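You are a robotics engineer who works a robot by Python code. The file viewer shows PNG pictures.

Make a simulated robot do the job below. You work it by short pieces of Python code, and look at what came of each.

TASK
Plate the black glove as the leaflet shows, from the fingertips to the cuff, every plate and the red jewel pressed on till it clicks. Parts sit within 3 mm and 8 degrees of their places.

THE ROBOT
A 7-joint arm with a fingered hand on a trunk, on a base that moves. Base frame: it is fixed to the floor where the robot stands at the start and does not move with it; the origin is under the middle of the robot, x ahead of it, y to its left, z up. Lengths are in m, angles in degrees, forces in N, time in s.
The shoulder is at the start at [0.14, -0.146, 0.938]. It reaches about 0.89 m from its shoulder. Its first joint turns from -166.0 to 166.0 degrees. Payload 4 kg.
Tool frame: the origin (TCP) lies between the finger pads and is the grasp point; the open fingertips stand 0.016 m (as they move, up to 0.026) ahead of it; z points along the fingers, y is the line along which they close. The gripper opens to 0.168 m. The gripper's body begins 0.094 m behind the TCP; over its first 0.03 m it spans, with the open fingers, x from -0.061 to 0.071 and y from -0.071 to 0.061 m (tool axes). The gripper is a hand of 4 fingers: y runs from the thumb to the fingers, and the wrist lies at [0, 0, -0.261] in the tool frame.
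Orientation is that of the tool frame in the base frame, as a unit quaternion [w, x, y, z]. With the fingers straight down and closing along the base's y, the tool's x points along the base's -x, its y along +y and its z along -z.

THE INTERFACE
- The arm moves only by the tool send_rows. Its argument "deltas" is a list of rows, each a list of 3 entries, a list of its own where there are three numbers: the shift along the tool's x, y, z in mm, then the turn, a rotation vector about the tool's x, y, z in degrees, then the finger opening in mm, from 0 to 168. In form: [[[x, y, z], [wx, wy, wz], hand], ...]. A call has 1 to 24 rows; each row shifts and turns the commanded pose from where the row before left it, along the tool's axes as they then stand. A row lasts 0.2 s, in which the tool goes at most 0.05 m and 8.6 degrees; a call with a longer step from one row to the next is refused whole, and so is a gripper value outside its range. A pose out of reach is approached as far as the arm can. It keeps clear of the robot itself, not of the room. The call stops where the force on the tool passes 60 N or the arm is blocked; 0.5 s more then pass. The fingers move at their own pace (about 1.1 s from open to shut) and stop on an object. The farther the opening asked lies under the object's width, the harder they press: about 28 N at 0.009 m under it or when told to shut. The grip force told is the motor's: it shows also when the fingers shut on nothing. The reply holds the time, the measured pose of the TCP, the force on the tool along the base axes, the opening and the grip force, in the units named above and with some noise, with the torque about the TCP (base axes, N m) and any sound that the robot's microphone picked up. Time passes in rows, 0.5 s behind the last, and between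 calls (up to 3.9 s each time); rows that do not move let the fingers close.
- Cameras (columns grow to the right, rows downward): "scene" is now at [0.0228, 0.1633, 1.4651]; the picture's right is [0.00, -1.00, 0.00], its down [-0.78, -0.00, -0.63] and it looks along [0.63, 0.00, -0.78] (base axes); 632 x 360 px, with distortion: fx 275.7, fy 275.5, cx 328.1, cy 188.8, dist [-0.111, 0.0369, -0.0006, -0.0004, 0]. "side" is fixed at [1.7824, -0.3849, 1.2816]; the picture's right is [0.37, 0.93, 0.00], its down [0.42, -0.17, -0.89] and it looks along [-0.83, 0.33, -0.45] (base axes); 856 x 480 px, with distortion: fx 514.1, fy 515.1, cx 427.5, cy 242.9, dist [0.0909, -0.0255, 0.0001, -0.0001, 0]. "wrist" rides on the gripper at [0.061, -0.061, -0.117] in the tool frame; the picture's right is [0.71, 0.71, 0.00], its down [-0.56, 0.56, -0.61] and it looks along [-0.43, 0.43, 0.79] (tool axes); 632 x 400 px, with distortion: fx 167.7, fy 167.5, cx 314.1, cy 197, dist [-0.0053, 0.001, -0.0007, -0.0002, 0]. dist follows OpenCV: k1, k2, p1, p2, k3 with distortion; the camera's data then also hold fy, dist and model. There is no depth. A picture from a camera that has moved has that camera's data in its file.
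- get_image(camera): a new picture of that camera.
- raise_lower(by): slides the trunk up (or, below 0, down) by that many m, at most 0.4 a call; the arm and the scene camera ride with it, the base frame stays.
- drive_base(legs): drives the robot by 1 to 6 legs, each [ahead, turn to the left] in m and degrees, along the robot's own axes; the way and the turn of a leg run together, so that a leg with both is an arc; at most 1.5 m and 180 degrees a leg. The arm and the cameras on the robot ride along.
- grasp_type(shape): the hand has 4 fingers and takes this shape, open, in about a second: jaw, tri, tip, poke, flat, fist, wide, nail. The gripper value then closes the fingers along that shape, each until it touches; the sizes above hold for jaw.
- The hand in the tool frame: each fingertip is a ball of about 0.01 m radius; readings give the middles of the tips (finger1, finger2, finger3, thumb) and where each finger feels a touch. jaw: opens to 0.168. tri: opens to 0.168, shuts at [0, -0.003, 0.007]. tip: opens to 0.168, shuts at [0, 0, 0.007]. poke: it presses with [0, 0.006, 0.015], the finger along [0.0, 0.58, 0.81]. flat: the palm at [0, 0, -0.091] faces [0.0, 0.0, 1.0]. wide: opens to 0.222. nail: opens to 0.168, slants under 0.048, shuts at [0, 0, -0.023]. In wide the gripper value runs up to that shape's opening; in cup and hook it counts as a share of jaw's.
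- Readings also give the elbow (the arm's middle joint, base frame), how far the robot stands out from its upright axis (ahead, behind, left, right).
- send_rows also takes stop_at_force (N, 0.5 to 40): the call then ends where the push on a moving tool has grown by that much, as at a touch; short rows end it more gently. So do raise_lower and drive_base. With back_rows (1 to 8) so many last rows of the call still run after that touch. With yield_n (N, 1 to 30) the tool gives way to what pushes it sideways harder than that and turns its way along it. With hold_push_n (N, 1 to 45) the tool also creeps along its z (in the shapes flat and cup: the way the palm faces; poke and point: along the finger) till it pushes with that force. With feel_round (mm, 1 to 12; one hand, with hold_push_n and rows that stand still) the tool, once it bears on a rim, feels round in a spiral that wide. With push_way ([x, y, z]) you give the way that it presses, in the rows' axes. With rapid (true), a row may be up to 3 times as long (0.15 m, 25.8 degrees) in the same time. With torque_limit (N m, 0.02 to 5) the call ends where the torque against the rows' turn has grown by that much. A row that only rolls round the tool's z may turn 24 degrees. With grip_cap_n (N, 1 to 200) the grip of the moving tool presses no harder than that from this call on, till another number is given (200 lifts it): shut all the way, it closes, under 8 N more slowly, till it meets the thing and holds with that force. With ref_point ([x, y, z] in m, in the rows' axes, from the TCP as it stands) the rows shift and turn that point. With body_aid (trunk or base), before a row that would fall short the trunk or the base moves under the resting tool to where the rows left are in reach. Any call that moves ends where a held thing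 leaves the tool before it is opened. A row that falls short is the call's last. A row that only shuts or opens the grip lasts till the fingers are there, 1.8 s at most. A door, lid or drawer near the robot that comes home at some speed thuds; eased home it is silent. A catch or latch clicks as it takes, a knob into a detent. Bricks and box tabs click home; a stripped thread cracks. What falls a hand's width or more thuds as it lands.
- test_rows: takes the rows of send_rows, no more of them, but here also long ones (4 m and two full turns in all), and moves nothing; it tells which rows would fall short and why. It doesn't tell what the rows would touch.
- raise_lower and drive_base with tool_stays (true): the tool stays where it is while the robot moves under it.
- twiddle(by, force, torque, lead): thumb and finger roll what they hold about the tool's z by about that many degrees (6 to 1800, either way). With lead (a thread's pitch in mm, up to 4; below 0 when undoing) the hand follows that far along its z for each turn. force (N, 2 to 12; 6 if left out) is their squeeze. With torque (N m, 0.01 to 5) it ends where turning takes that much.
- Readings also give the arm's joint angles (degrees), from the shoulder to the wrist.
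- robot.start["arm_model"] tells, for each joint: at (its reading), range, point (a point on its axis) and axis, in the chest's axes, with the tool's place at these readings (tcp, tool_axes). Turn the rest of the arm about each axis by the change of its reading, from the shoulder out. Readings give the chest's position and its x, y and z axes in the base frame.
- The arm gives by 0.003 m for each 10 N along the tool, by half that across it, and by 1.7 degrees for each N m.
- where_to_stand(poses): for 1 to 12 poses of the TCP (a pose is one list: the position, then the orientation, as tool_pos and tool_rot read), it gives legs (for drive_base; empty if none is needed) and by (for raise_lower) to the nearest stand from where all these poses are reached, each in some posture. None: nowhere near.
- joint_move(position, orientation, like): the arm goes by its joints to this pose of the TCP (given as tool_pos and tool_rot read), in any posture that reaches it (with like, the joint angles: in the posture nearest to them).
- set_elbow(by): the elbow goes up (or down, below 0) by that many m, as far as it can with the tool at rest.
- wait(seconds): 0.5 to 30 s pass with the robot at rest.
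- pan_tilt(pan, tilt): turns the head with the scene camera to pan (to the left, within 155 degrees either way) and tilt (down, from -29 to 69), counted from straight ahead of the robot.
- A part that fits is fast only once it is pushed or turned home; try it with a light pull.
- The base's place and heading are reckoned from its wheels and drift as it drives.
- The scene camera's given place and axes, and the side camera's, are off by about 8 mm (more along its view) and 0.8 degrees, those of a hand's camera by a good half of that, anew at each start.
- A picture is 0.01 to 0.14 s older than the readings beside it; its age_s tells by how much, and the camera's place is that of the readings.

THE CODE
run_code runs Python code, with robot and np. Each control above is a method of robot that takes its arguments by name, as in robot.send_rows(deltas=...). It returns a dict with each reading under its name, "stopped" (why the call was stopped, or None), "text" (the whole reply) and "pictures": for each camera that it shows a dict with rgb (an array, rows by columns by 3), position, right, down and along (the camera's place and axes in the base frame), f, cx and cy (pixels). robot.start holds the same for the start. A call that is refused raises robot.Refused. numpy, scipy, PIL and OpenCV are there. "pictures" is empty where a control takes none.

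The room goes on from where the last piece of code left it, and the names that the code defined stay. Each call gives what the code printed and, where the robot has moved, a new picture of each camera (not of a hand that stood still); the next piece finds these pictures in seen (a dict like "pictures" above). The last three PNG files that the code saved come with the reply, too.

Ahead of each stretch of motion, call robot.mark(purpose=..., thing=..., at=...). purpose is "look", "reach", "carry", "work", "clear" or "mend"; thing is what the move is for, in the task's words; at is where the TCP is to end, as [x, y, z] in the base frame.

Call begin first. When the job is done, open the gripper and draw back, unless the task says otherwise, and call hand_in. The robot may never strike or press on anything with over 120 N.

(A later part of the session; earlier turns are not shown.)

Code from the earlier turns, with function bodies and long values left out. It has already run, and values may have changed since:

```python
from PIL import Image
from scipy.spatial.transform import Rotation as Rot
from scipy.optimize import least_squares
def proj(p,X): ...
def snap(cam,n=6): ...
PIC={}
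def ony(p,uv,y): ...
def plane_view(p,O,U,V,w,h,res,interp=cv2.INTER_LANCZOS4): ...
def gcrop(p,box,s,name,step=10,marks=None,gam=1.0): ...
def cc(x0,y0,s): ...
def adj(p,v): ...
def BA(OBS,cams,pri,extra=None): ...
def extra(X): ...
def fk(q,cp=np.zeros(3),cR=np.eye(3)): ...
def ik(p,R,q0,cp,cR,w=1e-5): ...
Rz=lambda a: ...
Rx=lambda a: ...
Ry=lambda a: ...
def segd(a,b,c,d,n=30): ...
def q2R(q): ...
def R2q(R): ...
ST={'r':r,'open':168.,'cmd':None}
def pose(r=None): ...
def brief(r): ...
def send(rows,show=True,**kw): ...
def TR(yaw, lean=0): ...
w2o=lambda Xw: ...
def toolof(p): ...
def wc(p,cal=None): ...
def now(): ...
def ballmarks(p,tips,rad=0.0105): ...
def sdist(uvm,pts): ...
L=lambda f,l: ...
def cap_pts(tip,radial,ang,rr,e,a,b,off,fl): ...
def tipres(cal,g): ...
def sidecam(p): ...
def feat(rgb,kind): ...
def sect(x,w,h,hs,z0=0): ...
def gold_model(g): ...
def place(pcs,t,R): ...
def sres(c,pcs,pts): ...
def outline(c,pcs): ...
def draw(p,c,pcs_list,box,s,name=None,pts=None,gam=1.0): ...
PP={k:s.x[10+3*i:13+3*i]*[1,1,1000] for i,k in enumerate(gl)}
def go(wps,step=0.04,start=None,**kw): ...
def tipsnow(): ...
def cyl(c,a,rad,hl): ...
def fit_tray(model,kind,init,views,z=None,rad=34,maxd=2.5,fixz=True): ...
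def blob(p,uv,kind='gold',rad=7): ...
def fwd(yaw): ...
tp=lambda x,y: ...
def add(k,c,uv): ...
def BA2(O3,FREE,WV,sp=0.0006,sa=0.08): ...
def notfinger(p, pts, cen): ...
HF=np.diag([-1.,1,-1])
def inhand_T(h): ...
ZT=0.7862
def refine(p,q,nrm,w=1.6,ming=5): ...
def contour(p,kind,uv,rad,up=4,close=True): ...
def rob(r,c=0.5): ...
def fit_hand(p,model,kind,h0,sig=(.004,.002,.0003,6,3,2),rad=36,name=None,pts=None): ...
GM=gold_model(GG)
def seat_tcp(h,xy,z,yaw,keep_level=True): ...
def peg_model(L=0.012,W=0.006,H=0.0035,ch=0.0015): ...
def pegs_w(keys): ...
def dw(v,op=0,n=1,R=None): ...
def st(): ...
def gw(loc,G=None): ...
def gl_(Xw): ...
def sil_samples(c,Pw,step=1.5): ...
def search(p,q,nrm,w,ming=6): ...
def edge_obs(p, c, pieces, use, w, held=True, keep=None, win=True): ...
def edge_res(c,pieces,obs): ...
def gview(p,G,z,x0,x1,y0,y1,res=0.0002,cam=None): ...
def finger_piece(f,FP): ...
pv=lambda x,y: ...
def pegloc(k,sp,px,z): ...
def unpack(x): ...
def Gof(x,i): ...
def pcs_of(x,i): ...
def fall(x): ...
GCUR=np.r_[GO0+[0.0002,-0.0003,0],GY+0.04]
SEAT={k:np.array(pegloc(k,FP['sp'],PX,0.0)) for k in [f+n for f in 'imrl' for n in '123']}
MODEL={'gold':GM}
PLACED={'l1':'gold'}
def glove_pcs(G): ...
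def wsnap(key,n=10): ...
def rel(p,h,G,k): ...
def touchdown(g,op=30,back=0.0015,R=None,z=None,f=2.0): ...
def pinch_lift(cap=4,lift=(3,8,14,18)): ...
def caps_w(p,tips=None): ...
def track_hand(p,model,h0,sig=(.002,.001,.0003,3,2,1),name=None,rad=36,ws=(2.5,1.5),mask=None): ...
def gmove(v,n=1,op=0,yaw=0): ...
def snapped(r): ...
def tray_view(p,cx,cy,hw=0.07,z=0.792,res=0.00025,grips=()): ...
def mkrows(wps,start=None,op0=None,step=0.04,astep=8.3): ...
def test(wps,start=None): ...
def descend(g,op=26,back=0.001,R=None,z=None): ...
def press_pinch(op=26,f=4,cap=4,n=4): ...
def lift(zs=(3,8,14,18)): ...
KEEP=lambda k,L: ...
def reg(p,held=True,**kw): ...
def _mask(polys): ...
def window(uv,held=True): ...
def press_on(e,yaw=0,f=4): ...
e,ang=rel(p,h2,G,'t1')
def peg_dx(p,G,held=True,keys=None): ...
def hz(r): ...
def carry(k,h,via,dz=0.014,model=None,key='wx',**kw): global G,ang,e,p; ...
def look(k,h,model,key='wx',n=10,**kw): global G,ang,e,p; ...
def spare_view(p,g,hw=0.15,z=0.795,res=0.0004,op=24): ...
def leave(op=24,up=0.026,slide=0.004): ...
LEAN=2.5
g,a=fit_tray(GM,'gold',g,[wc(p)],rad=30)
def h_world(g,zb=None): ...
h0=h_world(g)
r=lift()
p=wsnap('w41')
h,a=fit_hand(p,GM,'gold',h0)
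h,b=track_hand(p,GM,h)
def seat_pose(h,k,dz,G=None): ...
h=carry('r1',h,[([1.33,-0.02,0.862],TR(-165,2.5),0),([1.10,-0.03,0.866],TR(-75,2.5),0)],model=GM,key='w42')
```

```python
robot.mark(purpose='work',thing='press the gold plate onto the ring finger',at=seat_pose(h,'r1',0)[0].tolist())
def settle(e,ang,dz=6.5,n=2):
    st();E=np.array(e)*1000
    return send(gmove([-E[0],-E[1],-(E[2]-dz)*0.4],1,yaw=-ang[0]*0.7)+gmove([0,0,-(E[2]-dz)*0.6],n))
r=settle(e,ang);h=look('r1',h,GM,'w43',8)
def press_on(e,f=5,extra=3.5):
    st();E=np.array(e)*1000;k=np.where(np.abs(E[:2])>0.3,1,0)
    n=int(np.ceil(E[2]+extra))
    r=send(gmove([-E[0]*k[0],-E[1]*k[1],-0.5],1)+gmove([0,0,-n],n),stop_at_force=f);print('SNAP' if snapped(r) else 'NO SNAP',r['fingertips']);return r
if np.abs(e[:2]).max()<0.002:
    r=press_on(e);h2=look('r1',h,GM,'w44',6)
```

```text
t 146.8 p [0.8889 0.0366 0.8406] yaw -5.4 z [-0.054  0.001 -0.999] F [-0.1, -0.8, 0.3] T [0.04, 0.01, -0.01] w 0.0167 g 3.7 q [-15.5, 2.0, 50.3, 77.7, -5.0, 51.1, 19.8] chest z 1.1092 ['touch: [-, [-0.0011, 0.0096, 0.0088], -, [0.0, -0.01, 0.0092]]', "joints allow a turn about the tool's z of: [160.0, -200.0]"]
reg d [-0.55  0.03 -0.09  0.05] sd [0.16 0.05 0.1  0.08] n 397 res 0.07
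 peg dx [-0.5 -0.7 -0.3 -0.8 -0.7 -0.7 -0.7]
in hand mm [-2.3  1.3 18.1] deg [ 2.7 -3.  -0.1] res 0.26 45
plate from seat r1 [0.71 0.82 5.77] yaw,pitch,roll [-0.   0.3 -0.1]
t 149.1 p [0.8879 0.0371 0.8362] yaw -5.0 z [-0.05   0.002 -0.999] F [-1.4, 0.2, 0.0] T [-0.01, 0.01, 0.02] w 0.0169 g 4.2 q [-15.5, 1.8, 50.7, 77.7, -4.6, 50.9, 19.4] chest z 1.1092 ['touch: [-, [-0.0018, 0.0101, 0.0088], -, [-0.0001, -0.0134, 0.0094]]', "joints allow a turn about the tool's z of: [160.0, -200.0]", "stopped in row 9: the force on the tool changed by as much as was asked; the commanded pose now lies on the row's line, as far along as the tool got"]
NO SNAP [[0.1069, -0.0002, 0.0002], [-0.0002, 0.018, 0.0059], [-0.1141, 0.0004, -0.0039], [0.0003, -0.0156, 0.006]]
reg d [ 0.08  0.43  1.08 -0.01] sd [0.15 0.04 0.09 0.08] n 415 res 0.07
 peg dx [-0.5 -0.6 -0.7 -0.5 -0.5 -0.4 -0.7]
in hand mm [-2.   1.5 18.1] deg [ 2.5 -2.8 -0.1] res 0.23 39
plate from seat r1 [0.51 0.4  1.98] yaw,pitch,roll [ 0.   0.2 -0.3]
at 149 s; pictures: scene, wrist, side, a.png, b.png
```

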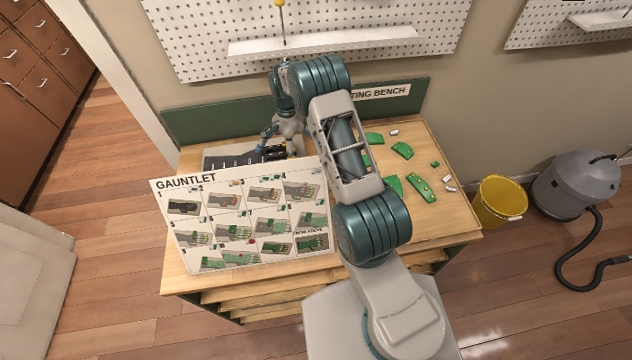

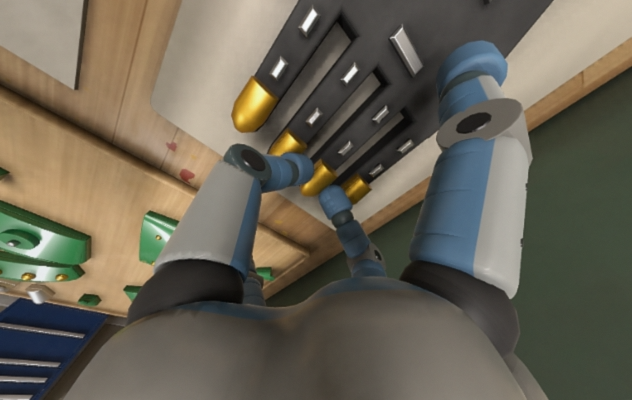

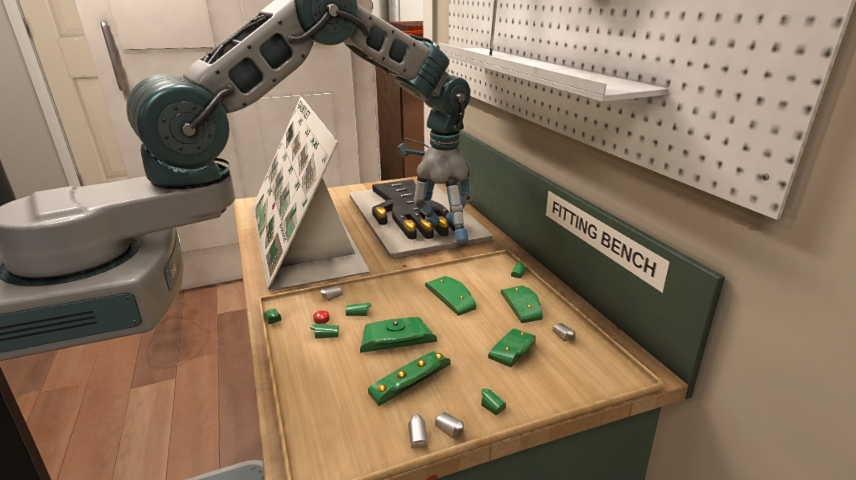

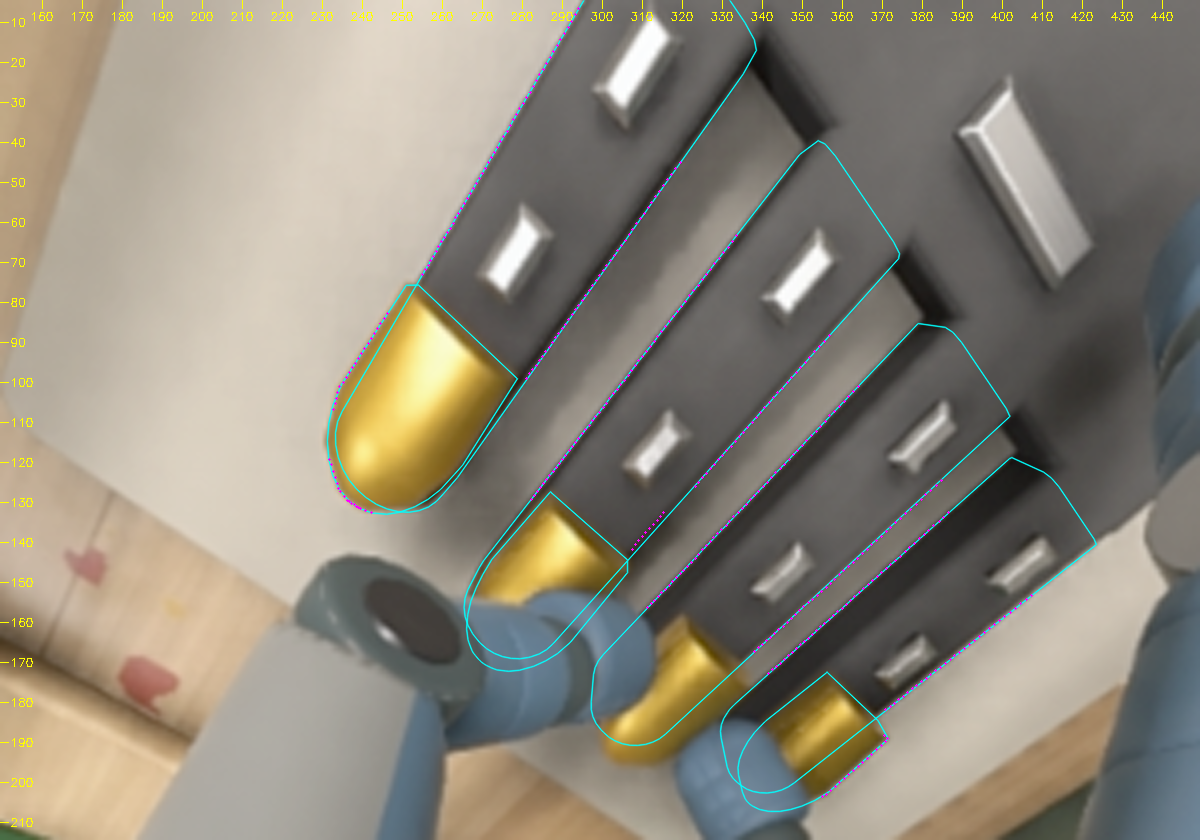

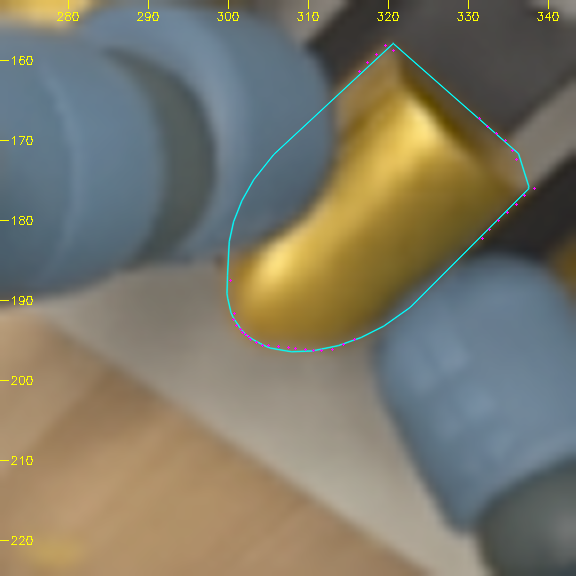

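```python
st();r=send(gmove([0,0,-6],6),stop_at_force=10);print(snapped(r),r['fingertips'])
h2=look('r1',h,GM,'w45',6)
```

```text
t 150.4 p [0.8888 0.0364 0.8356] yaw -5.2 z [-0.052  0.002 -0.999] F [-0.1, 1.0, 5.9] T [-0.13, -0.01, 0.03] w 0.0173 g 3.8 q [-15.5, 1.8, 50.9, 77.7, -4.7, 50.7, 19.4] chest z 1.1093 ['touch: [-, [-0.0019, 0.0111, 0.0079], -, [-0.0012, -0.0157, 0.0083]]', "joints allow a turn about the tool's z of: [160.0, -200.0]"]
False [[0.1069, -0.0002, 0.0002], [-0.0002, 0.018, 0.0059], [-0.1141, 0.0004, -0.0039], [0.0003, -0.0156, 0.006]]
reg d [-0.4  -0.44 -0.    0.02] sd [0.16 0.04 0.1  0.08] n 412 res 0.07
 peg dx [-0.5 -0.7 -0.7 -0.5 -0.5 -0.5 -0.3]
in hand mm [-2.   1.8 18.1] deg [ 2.7 -2.6 -0.2] res 0.25 44
plate from seat r1 [0.61 0.51 1.31] yaw,pitch,roll [ 0.3  0.4 -0.2]
at 150 s; pictures: scene, wrist, side, a.png, b.png
```

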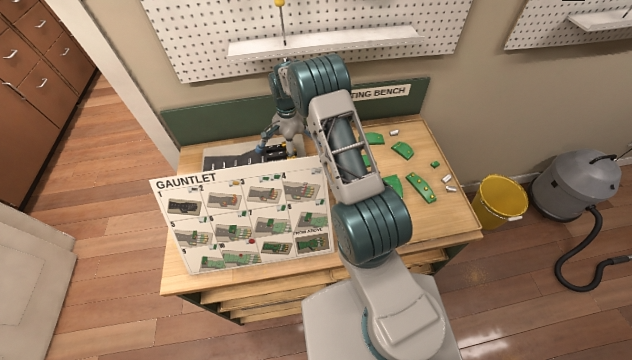

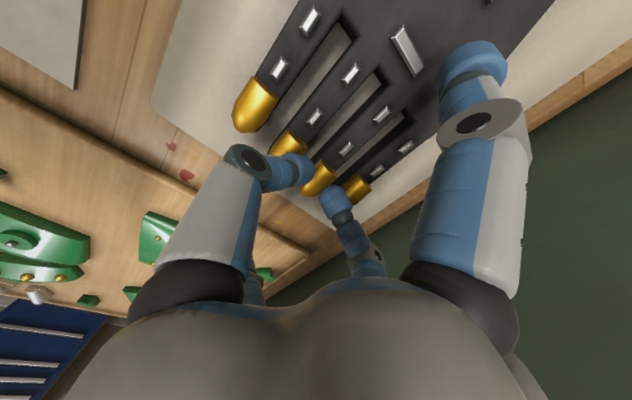

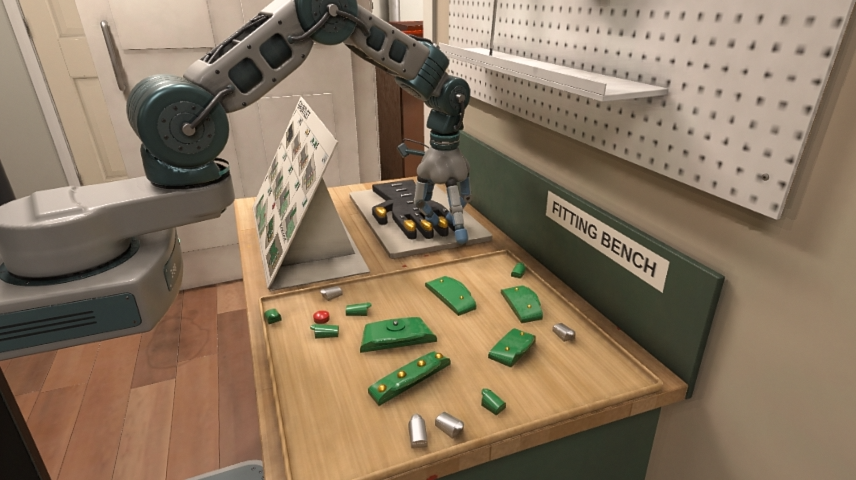

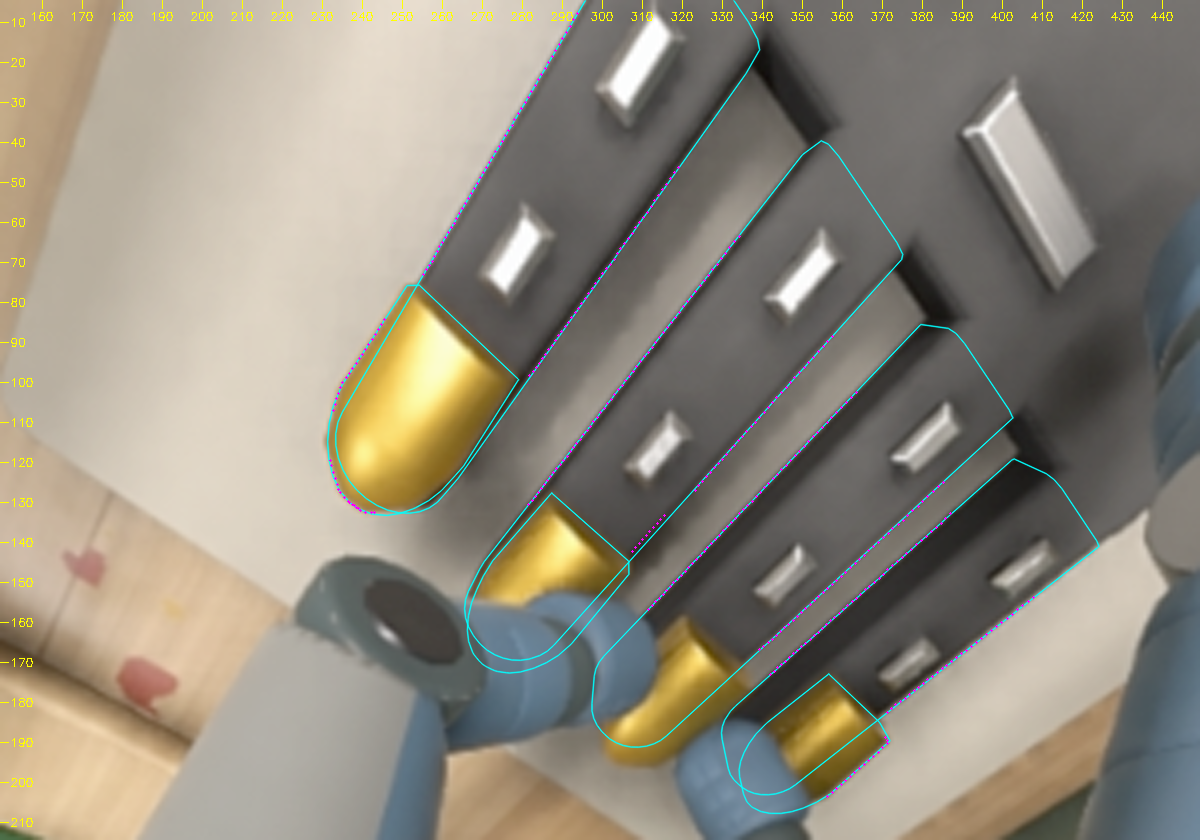

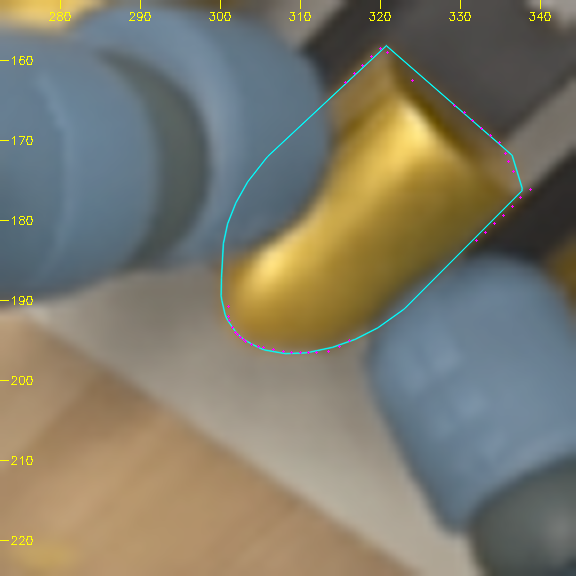

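```python
def top_press(rise=7.5,f=9,op=21):
    st();r=send(gmove([0,0,2.0],1,op)+gmove([0,0,rise-2],2,op)+[[[0,0,0],[0,0,0],0]],grip_cap_n=4);print(r['fingertips'],snapped(r))
    if snapped(r): return r
    st();r=send(gmove([0,0,-9],9),stop_at_force=f);print('SNAP' if snapped(r) else 'NO SNAP',r['fingertips']);return r
r=top_press()
p=wsnap('w46',6);gcrop(p,(260,130,390,230),9,'a.png',gam=0.7);
```

```text
t 152.2 p [0.8899 0.0349 0.8405] yaw -5.3 z [-0.052  0.004 -0.999] F [-0.4, 2.1, 0.6] T [0.02, -0.02, 0.04] w 0.0113 g 4.0 q [-15.5, 1.8, 50.0, 78.1, -4.6, 51.0, 19.5] chest z 1.1092 ['touch: [-, [-0.0011, 0.0081, 0.0102], -, [0.0, -0.0071, 0.0116]]', "joints allow a turn about the tool's z of: [160.0, -200.0]"]
[[0.1215, 0.0002, -0.0096], [0.0007, 0.0147, 0.006], [-0.1201, -0.001, -0.0098], [-0.0002, -0.0122, 0.0045]] False
t 154.0 p [0.8889 0.0356 0.8402] yaw -5.3 z [-0.052  0.002 -0.999] F [-0.4, 1.8, 1.9] T [0.0, 0.0, -0.02] w 0.0109 g 3.8 q [-15.5, 1.7, 50.3, 77.8, -4.6, 51.2, 19.5] chest z 1.1092 ['touch: [-, [-0.0011, 0.0087, 0.0114], -, [-0.0007, -0.0084, 0.0135]]', "joints allow a turn about the tool's z of: [160.0, -200.0]", 'heard: snap', "stopped in row 7: the force on the tool changed by as much as was asked; the commanded pose now lies on the row's line, as far along as the tool got"]
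SNAP [[0.1075, 0.0005, -0.0004], [0.0003, 0.0114, 0.0058], [-0.1076, -0.0001, 0.0], [-0.0003, -0.0103, 0.0053]]
at 154 s; pictures: scene, wrist, side, a.png
```

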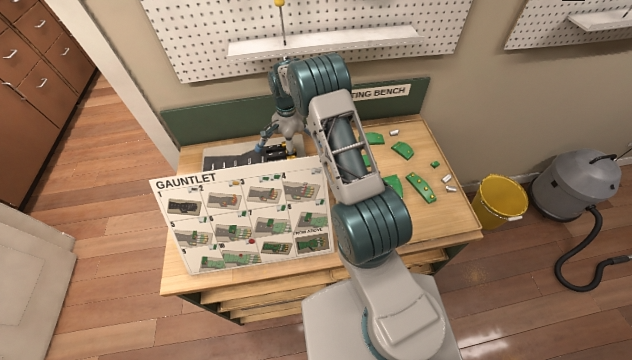

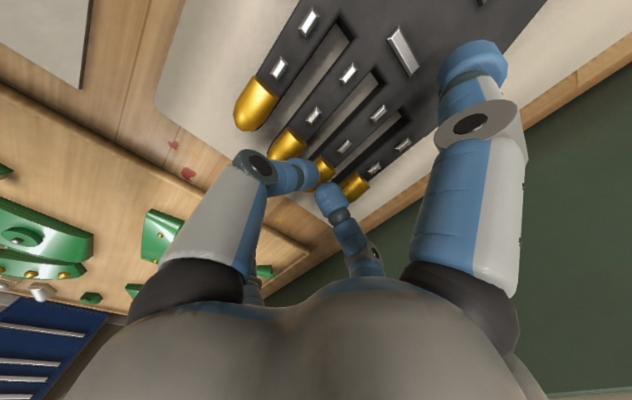

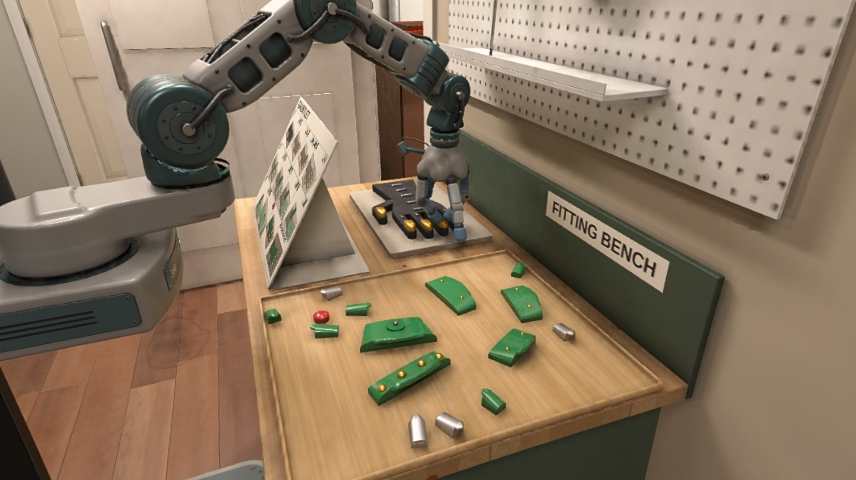

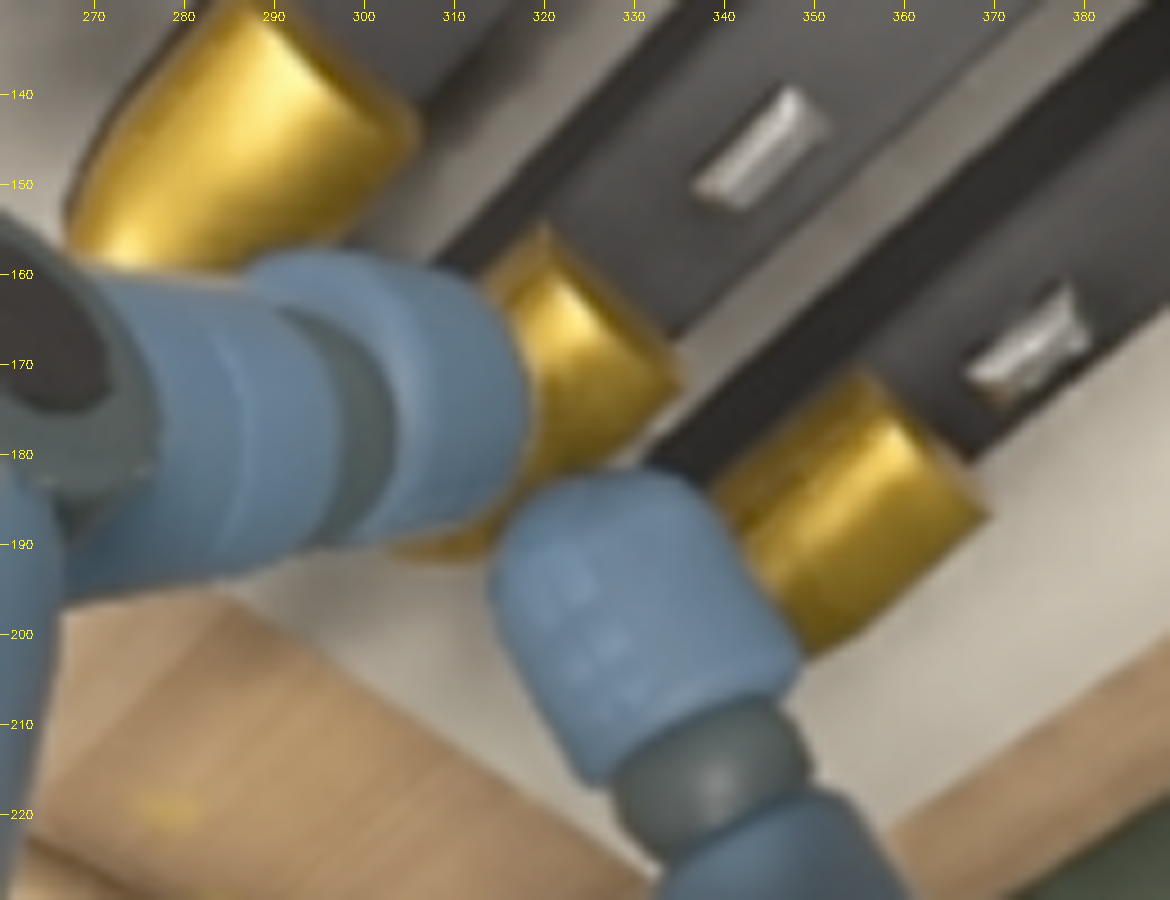

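```python
PLACED['r1']='gold'
def fing_model(g,L_):
    w0,w1,h0,h1,hs0,hs1,ta,tb,tc,tz=g
    body=np.vstack([sect(-L_/2,w0,h0,hs0),sect(L_/2,w1,h1,hs1)])
    u,v=np.meshgrid(np.linspace(0,np.pi/2,6),np.linspace(0,2*np.pi,16,endpoint=False))
    tong=np.c_[L_/2+ta*np.sin(u).ravel(),(tb*np.cos(u)*np.cos(v)).ravel(),(tz+tc*np.cos(u)*np.sin(v)).ravel()]
    return [body,tong]
INIT={'m_a':(1.0976,-0.2158,75,'L'),'m_b':(1.1345,-0.2802,-112,'L'),'m_r':(1.380,-0.1155,186,'S'),'m_near':(1.056,-0.349,0,'S'),'m_far':(1.098,0.100,135,'S'),
      's_r1':(1.387,-0.186,33,'P'),'s_r2':(1.386,-0.225,165,'P'),'s_l':(1.026,-0.242,-72,'P'),'s_far':(1.288,0.062,-20,'P')}
KIND=lambda k:'green' if k[0]=='m' else 'silver'
g0=np.array([.0095,.0105,.011,.015,.007,.009,.007,.005,.003,.014]);L0={'L':.036,'S':.025,'P':.03}
cand=[k for k in PIC if k[0]=='w' and k[1:].isdigit() and int(k[1:])>=5]
SEL={}
for k,(x_,y_,yw,ty) in INIT.items():
    pc=np.vstack(place(fing_model(g0,L0[ty]),[x_,y_,ZT],Rz(yw)));lst=[]
    for v in cand:
        c=wc(PIC[v])
        if ((pc-c['position'])@np.array(c['along'])).min()<0.03: continue
        uv=proj(c,pc);m=(uv-uv.mean(0))*1.15+uv.mean(0)
        if window(m,False).all() and window(m,True).all(): lst.append((np.linalg.norm(pc.mean(0)-c['position']),v,c['position']))
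    lst.sort(key=lambda a:a[0]);sel=[]
    for dd,v,pp in lst:
        if all(np.linalg.norm(pp-q[2])>0.04 for q in sel) and dd<0.36: sel.append((round(dd,2),v,pp))
    SEL[k]=[a[1] for a in sel[:3]];print(k,[(a[0],a[1]) for a in sel])
ims=[]
for k,(x_,y_,yw,ty) in INIT.items():
    row=[]
    for v in (SEL[k]+['S']*4)[:4]:
        c=sidecam(PIC['side0']) if v=='S' else wc(PIC[v]);u=np.clip(proj(c,[x_,y_,0.793])[0].astype(int),38,np.array(c['rgb'].shape[1::-1])-38)
        row.append(draw(c,c,[place(fing_model(g0,L0[ty]),[x_,y_,ZT],Rz(yw))],(u[0]-38,u[1]-38,u[0]+38,u[1]+38),4))
    ims.append(np.hstack(row))
Image.fromarray(np.vstack(ims[:5])).save('a.png');Image.fromarray(np.vstack(ims[5:])).save('b.png')
```

```text
m_a [(np.float64(0.33), 'w21'), (np.float64(0.34), 'w36'), (np.float64(0.34), 'w39')]
m_b [(np.float64(0.2), 'w15')]
m_r [(np.float64(0.25), 'w14')]
m_near [(np.float64(0.27), 'w23'), (np.float64(0.35), 'w31')]
m_far [(np.float64(0.33), 'w21'), (np.float64(0.34), 'w25')]
s_r1 [(np.float64(0.24), 'w13'), (np.float64(0.26), 'w35')]
s_r2 [(np.float64(0.2), 'w13'), (np.float64(0.21), 'w12'), (np.float64(0.29), 'w35')]
s_l []
s_far []
at 154 s; pictures: a.png, b.png
```

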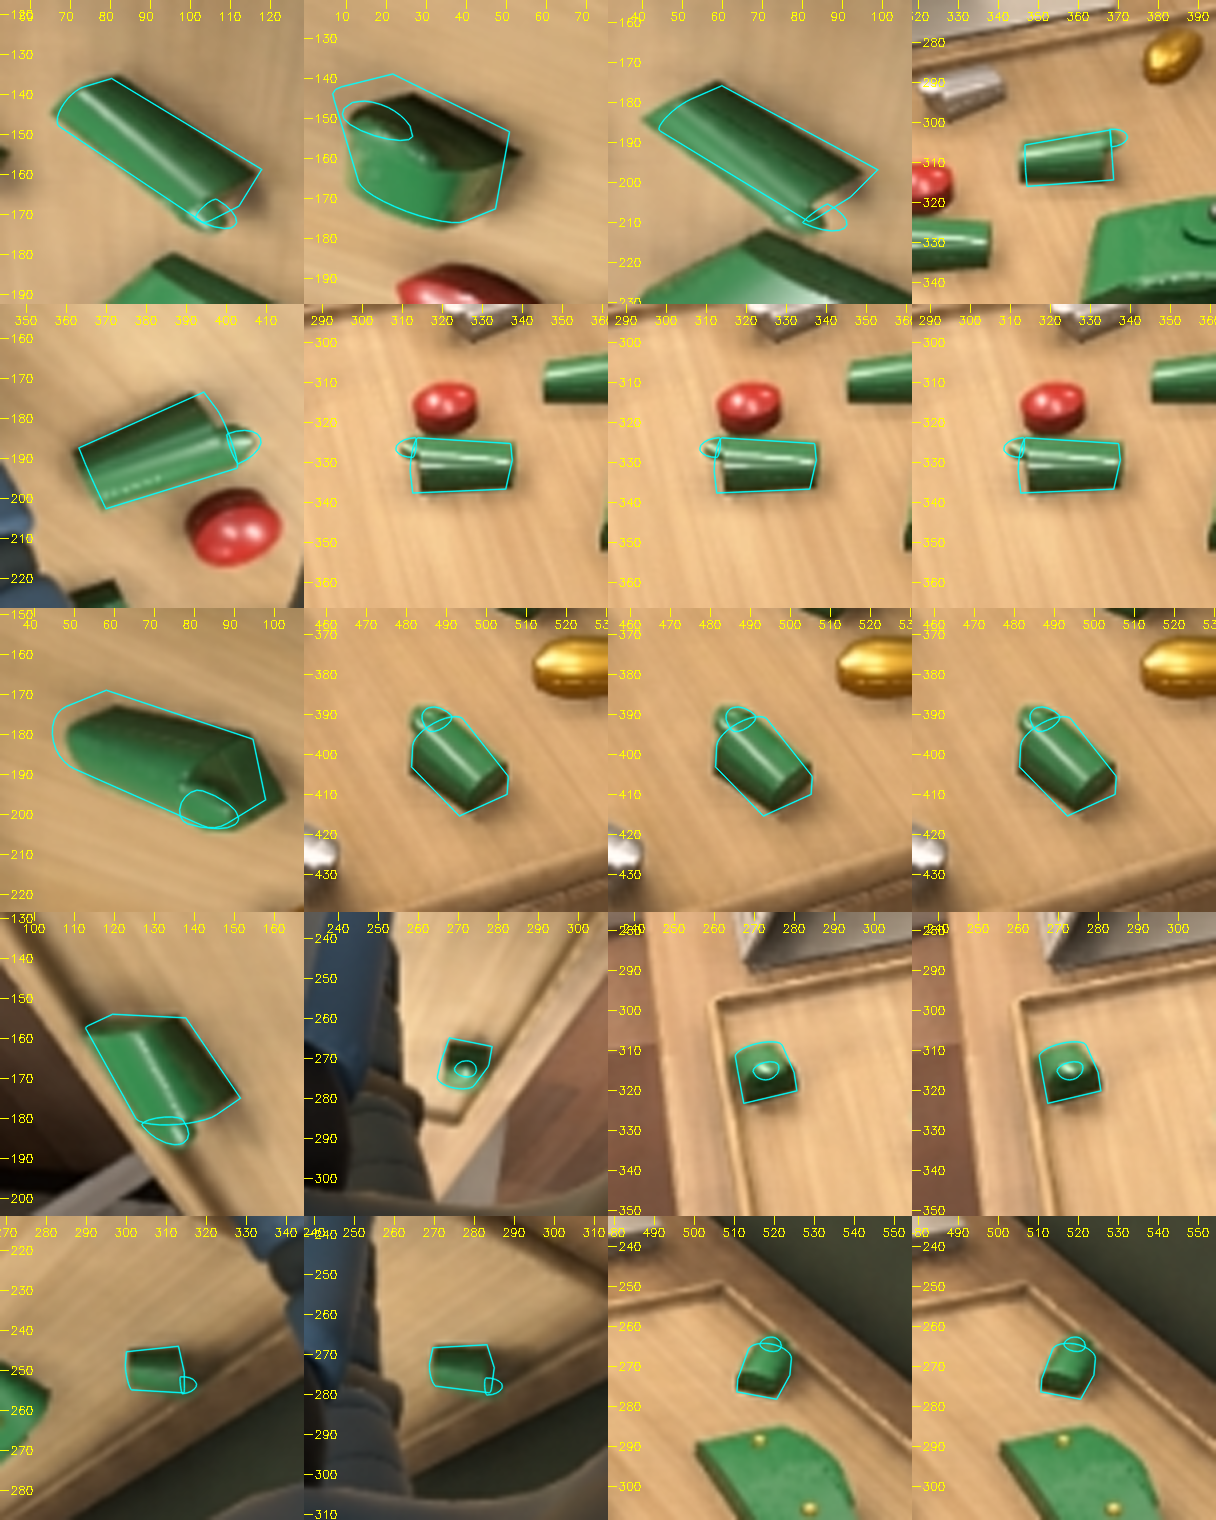

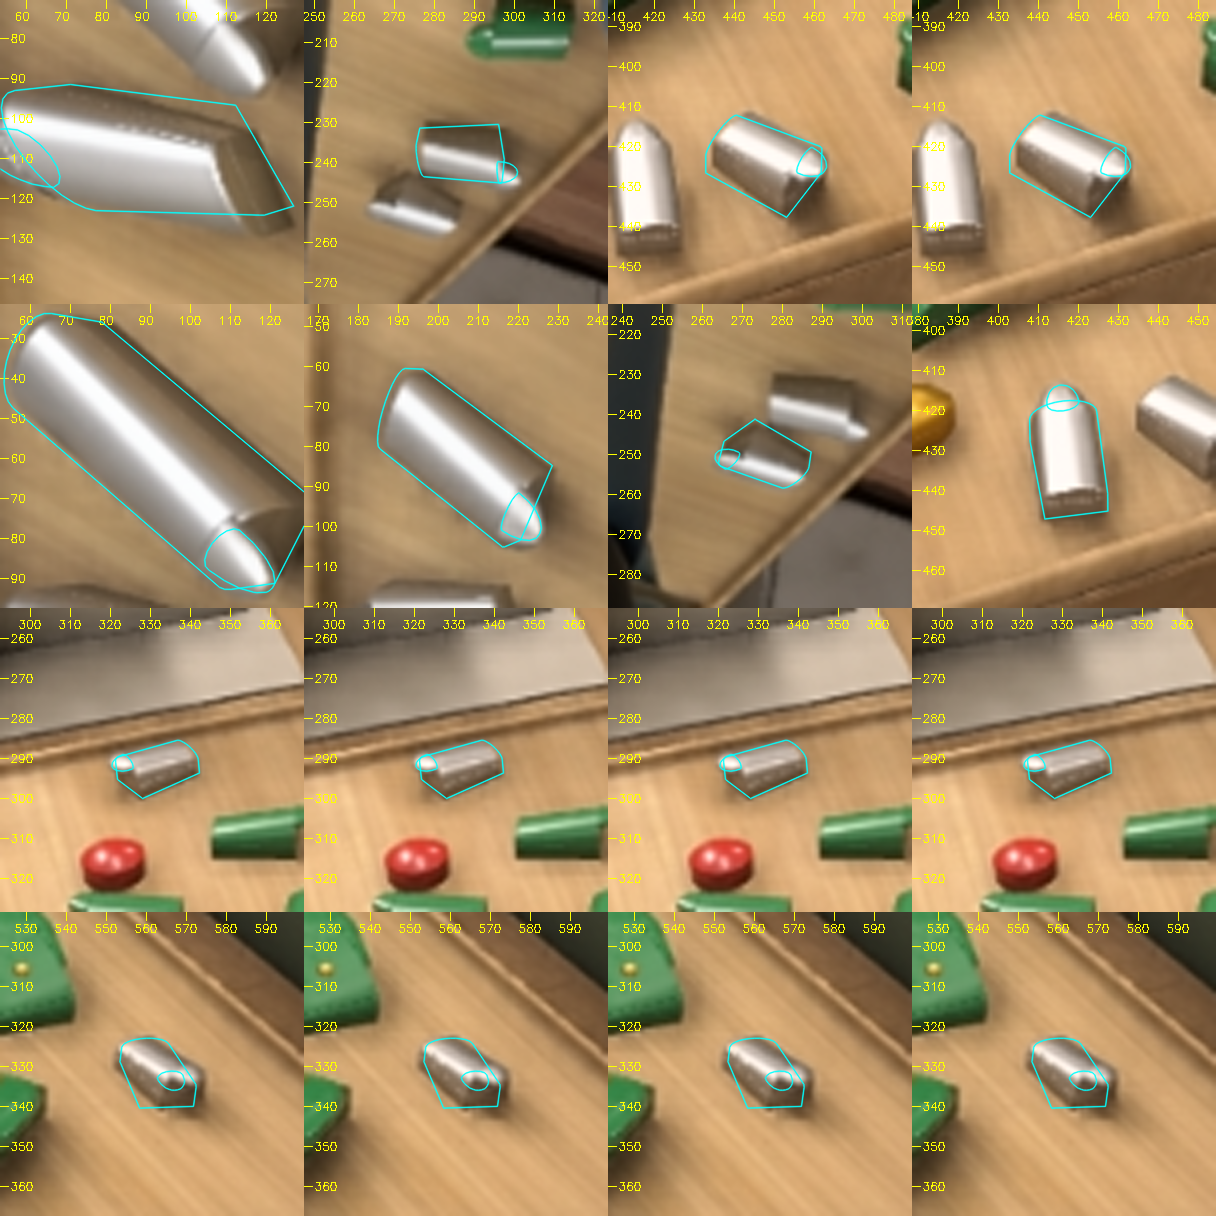

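```python
VIEWS={'m_a':['w16','w21','w39','S'],'m_b':['w15','w13','S'],'m_r':['w14','w36','S'],'m_near':['w23','w12','w31','S'],'m_far':['w21','w41','S'],
       's_r1':['w13','w12','w35','S'],'s_r2':['w13','w12','w35','S'],'s_l':['w21','w39','S'],'s_far':['S']}
def camof(v): return sidecam(PIC['side0']) if v=='S' else wc(PIC[v])
def joint_fit(parts,g,Ls,ws,first_mask):
    OBV=[(k,v) for k in parts for v in VIEWS[k]];lk=list(Ls)
    x=np.r_[g,[Ls[a] for a in lk],np.concatenate([[INIT[k][0],INIT[k][1],INIT[k][2]/1000] for k in parts]),np.zeros(2*len(OBV))]
    n1=10+len(lk);n2=n1+3*len(parts);CM={v:camof(v) for k,v in OBV}
    def W(x,i):
        k,v=OBV[i];j=parts.index(k);q=x[n1+3*j:n1+3*j+3]
        return place(fing_model(x[:10],x[10+lk.index(INIT[k][3])]),np.r_[q[:2]+x[n2+2*i:n2+2*i+2],ZT],Rz(q[2]*1000))
    pri_=lambda x:np.r_[x[n2:]/0.0015,(x[:10]-g)/0.002]
    if first_mask:
        PT=[contour(CM[v],KIND(k),proj(CM[v],np.vstack(W(x,i)).mean(0))[0],46) for i,(k,v) in enumerate(OBV)]
        x=least_squares(lambda x:np.r_[np.concatenate([rob(sres(CM[v],W(x,i),PT[i]),1.0) for i,(k,v) in enumerate(OBV)]),pri_(x)],x,x_scale=0.001,max_nfev=15).x
    for w in ws:
        OB=[edge_obs(CM[v],CM[v],W(x,i),range(2),w if v!='S' else min(w,2),win=False) for i,(k,v) in enumerate(OBV)]
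        s=least_squares(lambda x:np.r_[np.concatenate([rob(edge_res(CM[v],W(x,i),OB[i]),0.5)*1.3 for i,(k,v) in enumerate(OBV)]),pri_(x)],x,x_scale=0.001,max_nfev=15);x=s.x
    print((x[:n1]*1000).round(1),lk,np.median(np.abs(s.fun)).round(2))
    out={k:x[n1+3*j:n1+3*j+3]*[1,1,1000] for j,k in enumerate(parts)};print(out)
    ims=[]
    for i,(k,v) in enumerate(OBV):
        c=CM[v];u=np.clip(proj(c,np.vstack(W(x,i)).mean(0))[0].astype(int),40,np.array(c['rgb'].shape[1::-1])-40)
        ims.append(draw(c,c,[W(x,i)],(u[0]-40,u[1]-40,u[0]+40,u[1]+40),4,pts=np.vstack([o[5] for o in OB[i]])))
    while len(ims)%5: ims.append(ims[0]*0)
    return x[:10],dict(zip(lk,x[10:n1])),out,np.vstack([np.hstack(ims[i:i+5]) for i in range(0,len(ims),5)])
gG,LG,PG,im=joint_fit(['m_a','m_b','m_r','m_near','m_far'],g0,{'L':.036,'S':.025},(1.5,),True);Image.fromarray(im).save('a.png')
gS,LS,PS,im=joint_fit(['s_r1','s_r2','s_l','s_far'],gG,{'P':.03},(4,3,2,1.5),False);Image.fromarray(im).save('b.png')
```

```text
[ 9.4 10.1 11.4 17.1  7.6  9.2  7.5  6.9  3.1 15.  35.7 24.6] ['L', 'S'] 0.11
{'m_a': array([ 1.0974, -0.2177, 66.1661]), 'm_b': array([   1.1356,   -0.2782, -109.0817]), 'm_r': array([  1.3786,  -0.116 , 199.4373]), 'm_near': array([ 1.0561, -0.3496,  7.008 ]), 'm_far': array([  1.0974,   0.1001, 129.3523])}
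[ 9.8 10.4 10.7 16.4  7.7  8.6  6.6  6.7  3.4 15.6 29.7] ['P'] 0.17
{'s_r1': array([ 1.3867, -0.1842, 22.8765]), 's_r2': array([  1.386 ,  -0.2255, 163.1707]), 's_l': array([  1.027 ,  -0.2426, -74.4378]), 's_far': array([1.2884, 0.0634, 0.5159])}
at 154 s; pictures: a.png, b.png
```

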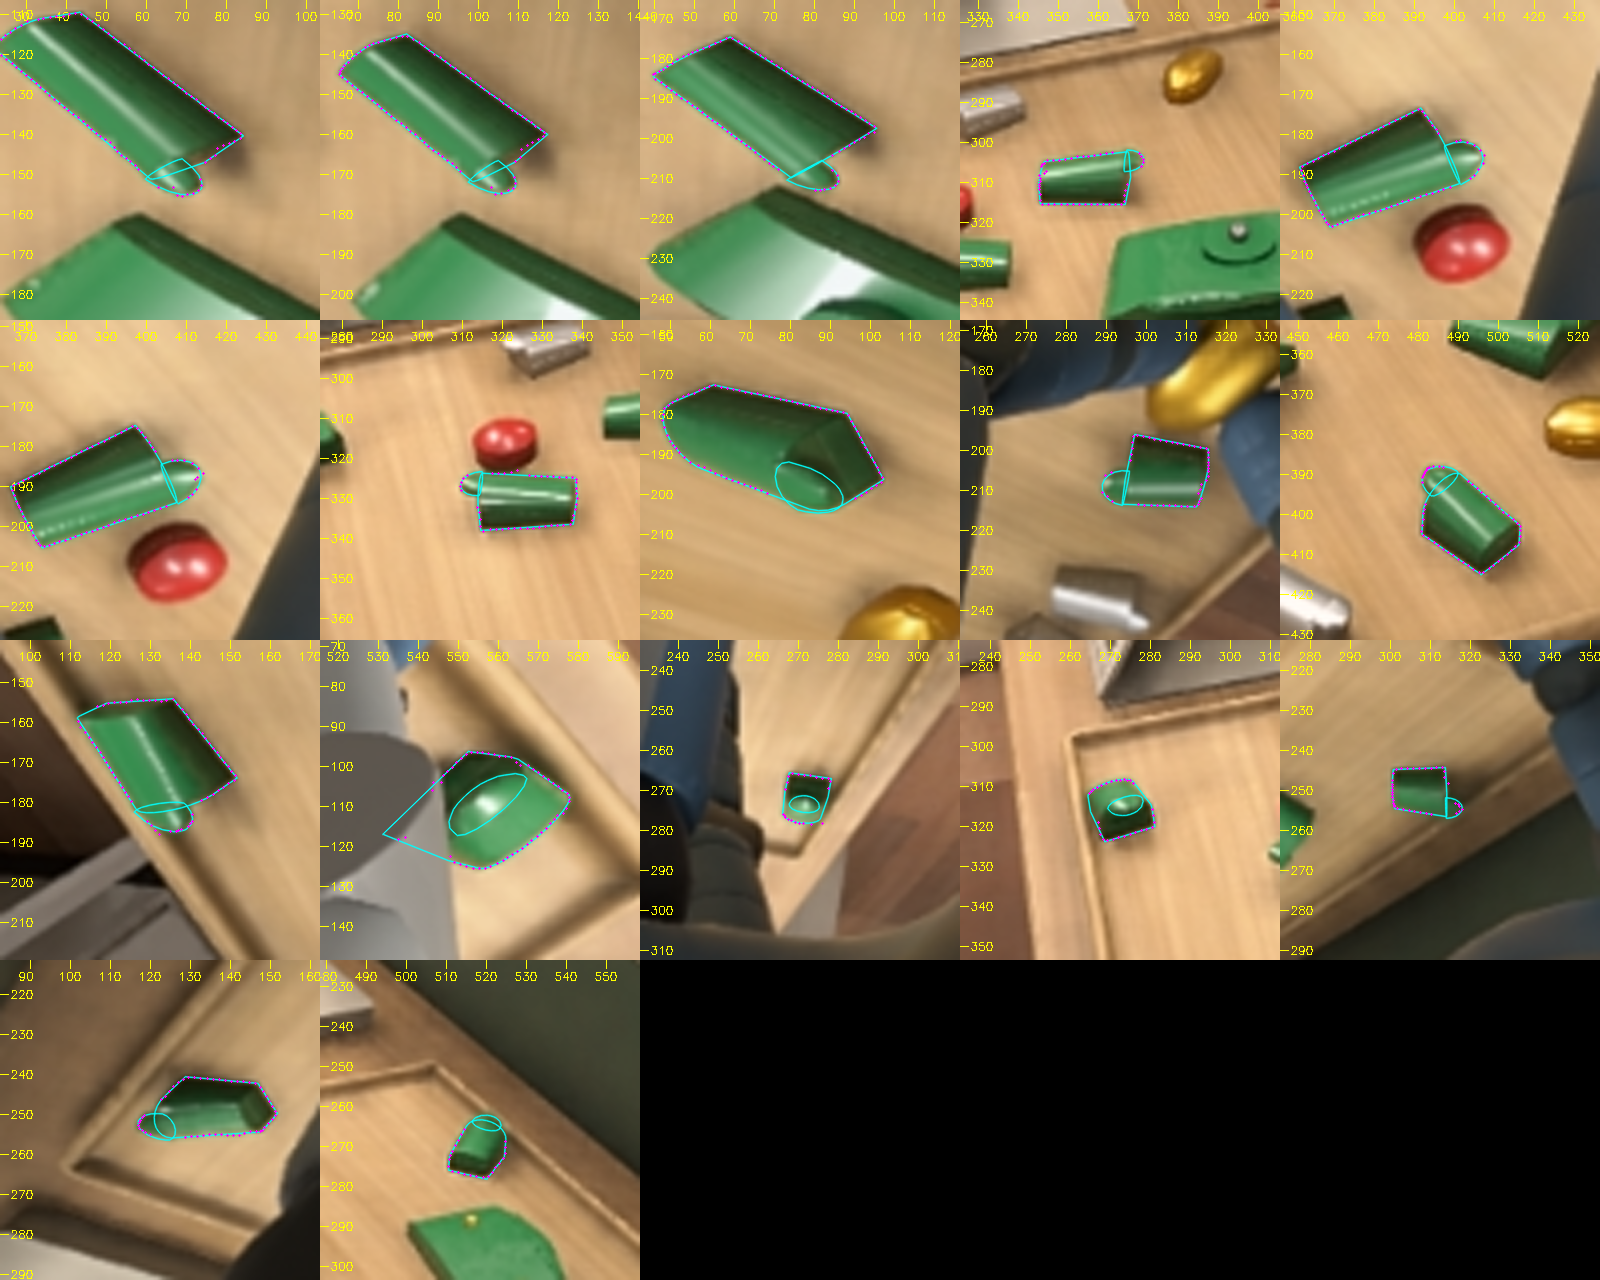

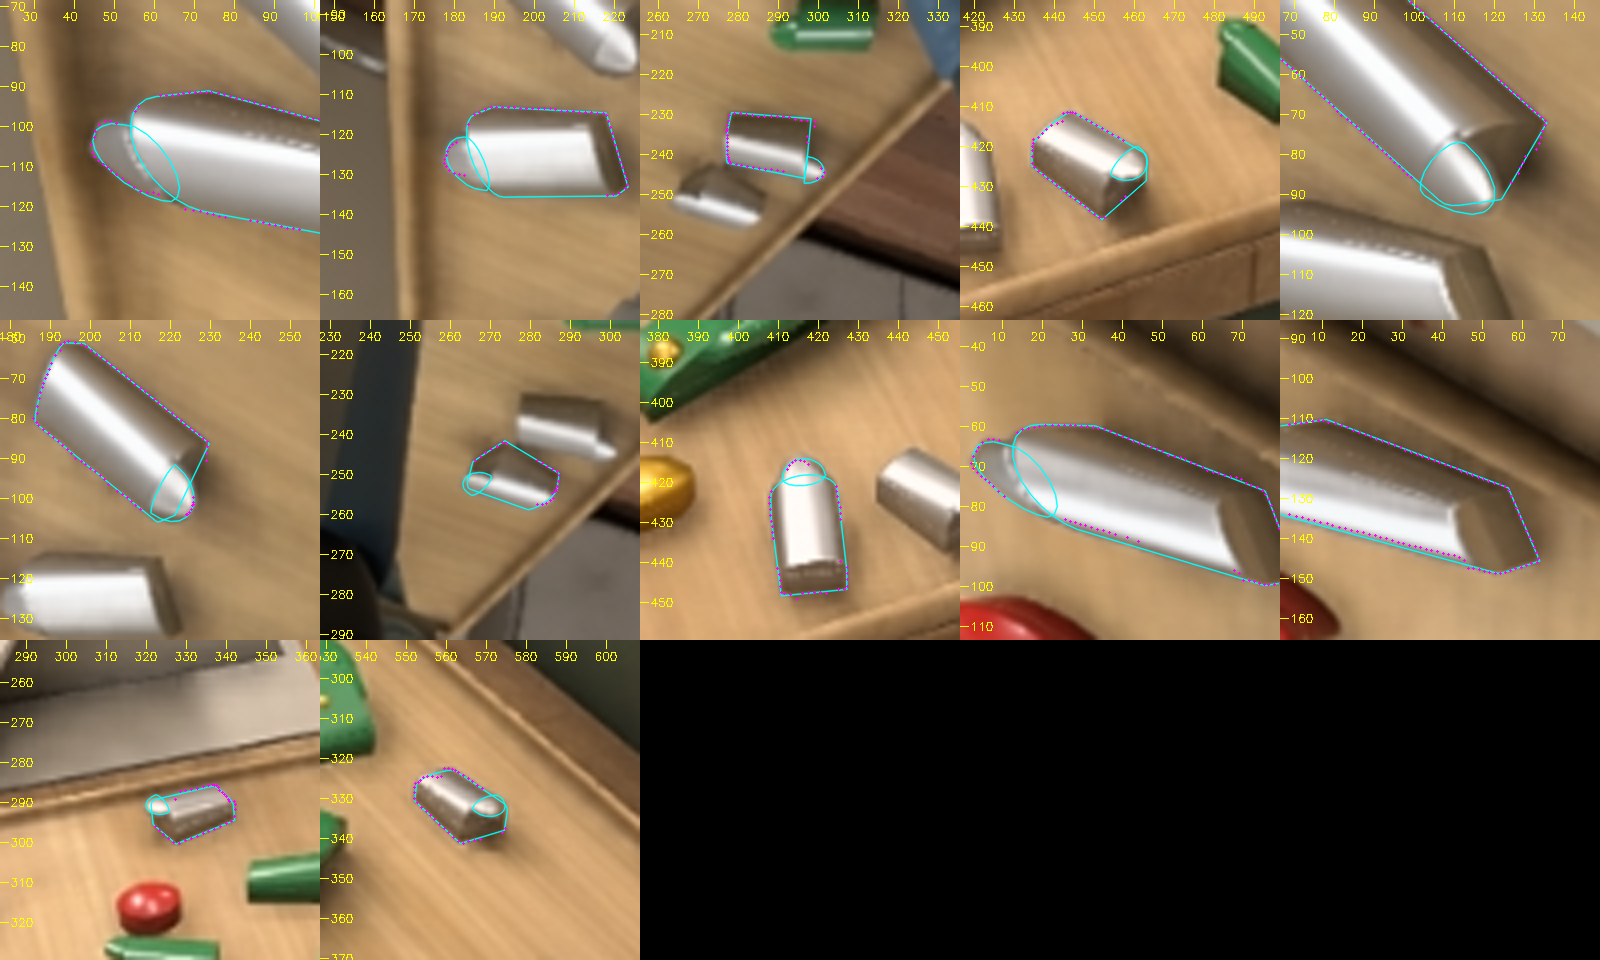

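```python
MODEL['L']=fing_model(gG,LG['L']);MODEL['S']=fing_model(gG,LG['S']);MODEL['P']=fing_model(gS,LS['P'])
PP.update(PG);PP.update(PS)
s_=sidecam(PIC['side0'])
a=gcrop(s_,(415,265,555,375),7,None,10);b=gcrop(PIC['w35'],(70,20,300,225),4,None,10)
Image.fromarray(a).save('a.png')
c1=gcrop(PIC['w23'],(240,165,440,295),5,None,10);c2=gcrop(PIC['w18'],(0,170,200,300),5,None,10)
Image.fromarray(np.vstack([c1,c2])).save('b.png')
c1=gcrop(PIC['w31'],(0,85,260,245),4,None,10);c2=gcrop(PIC['w35'],(60,20,320,230),4,None,10)
Image.fromarray(np.vstack([c1,c2])).save('c.png')
```

```text
at 154 s; pictures: a.png, b.png, c.png
```

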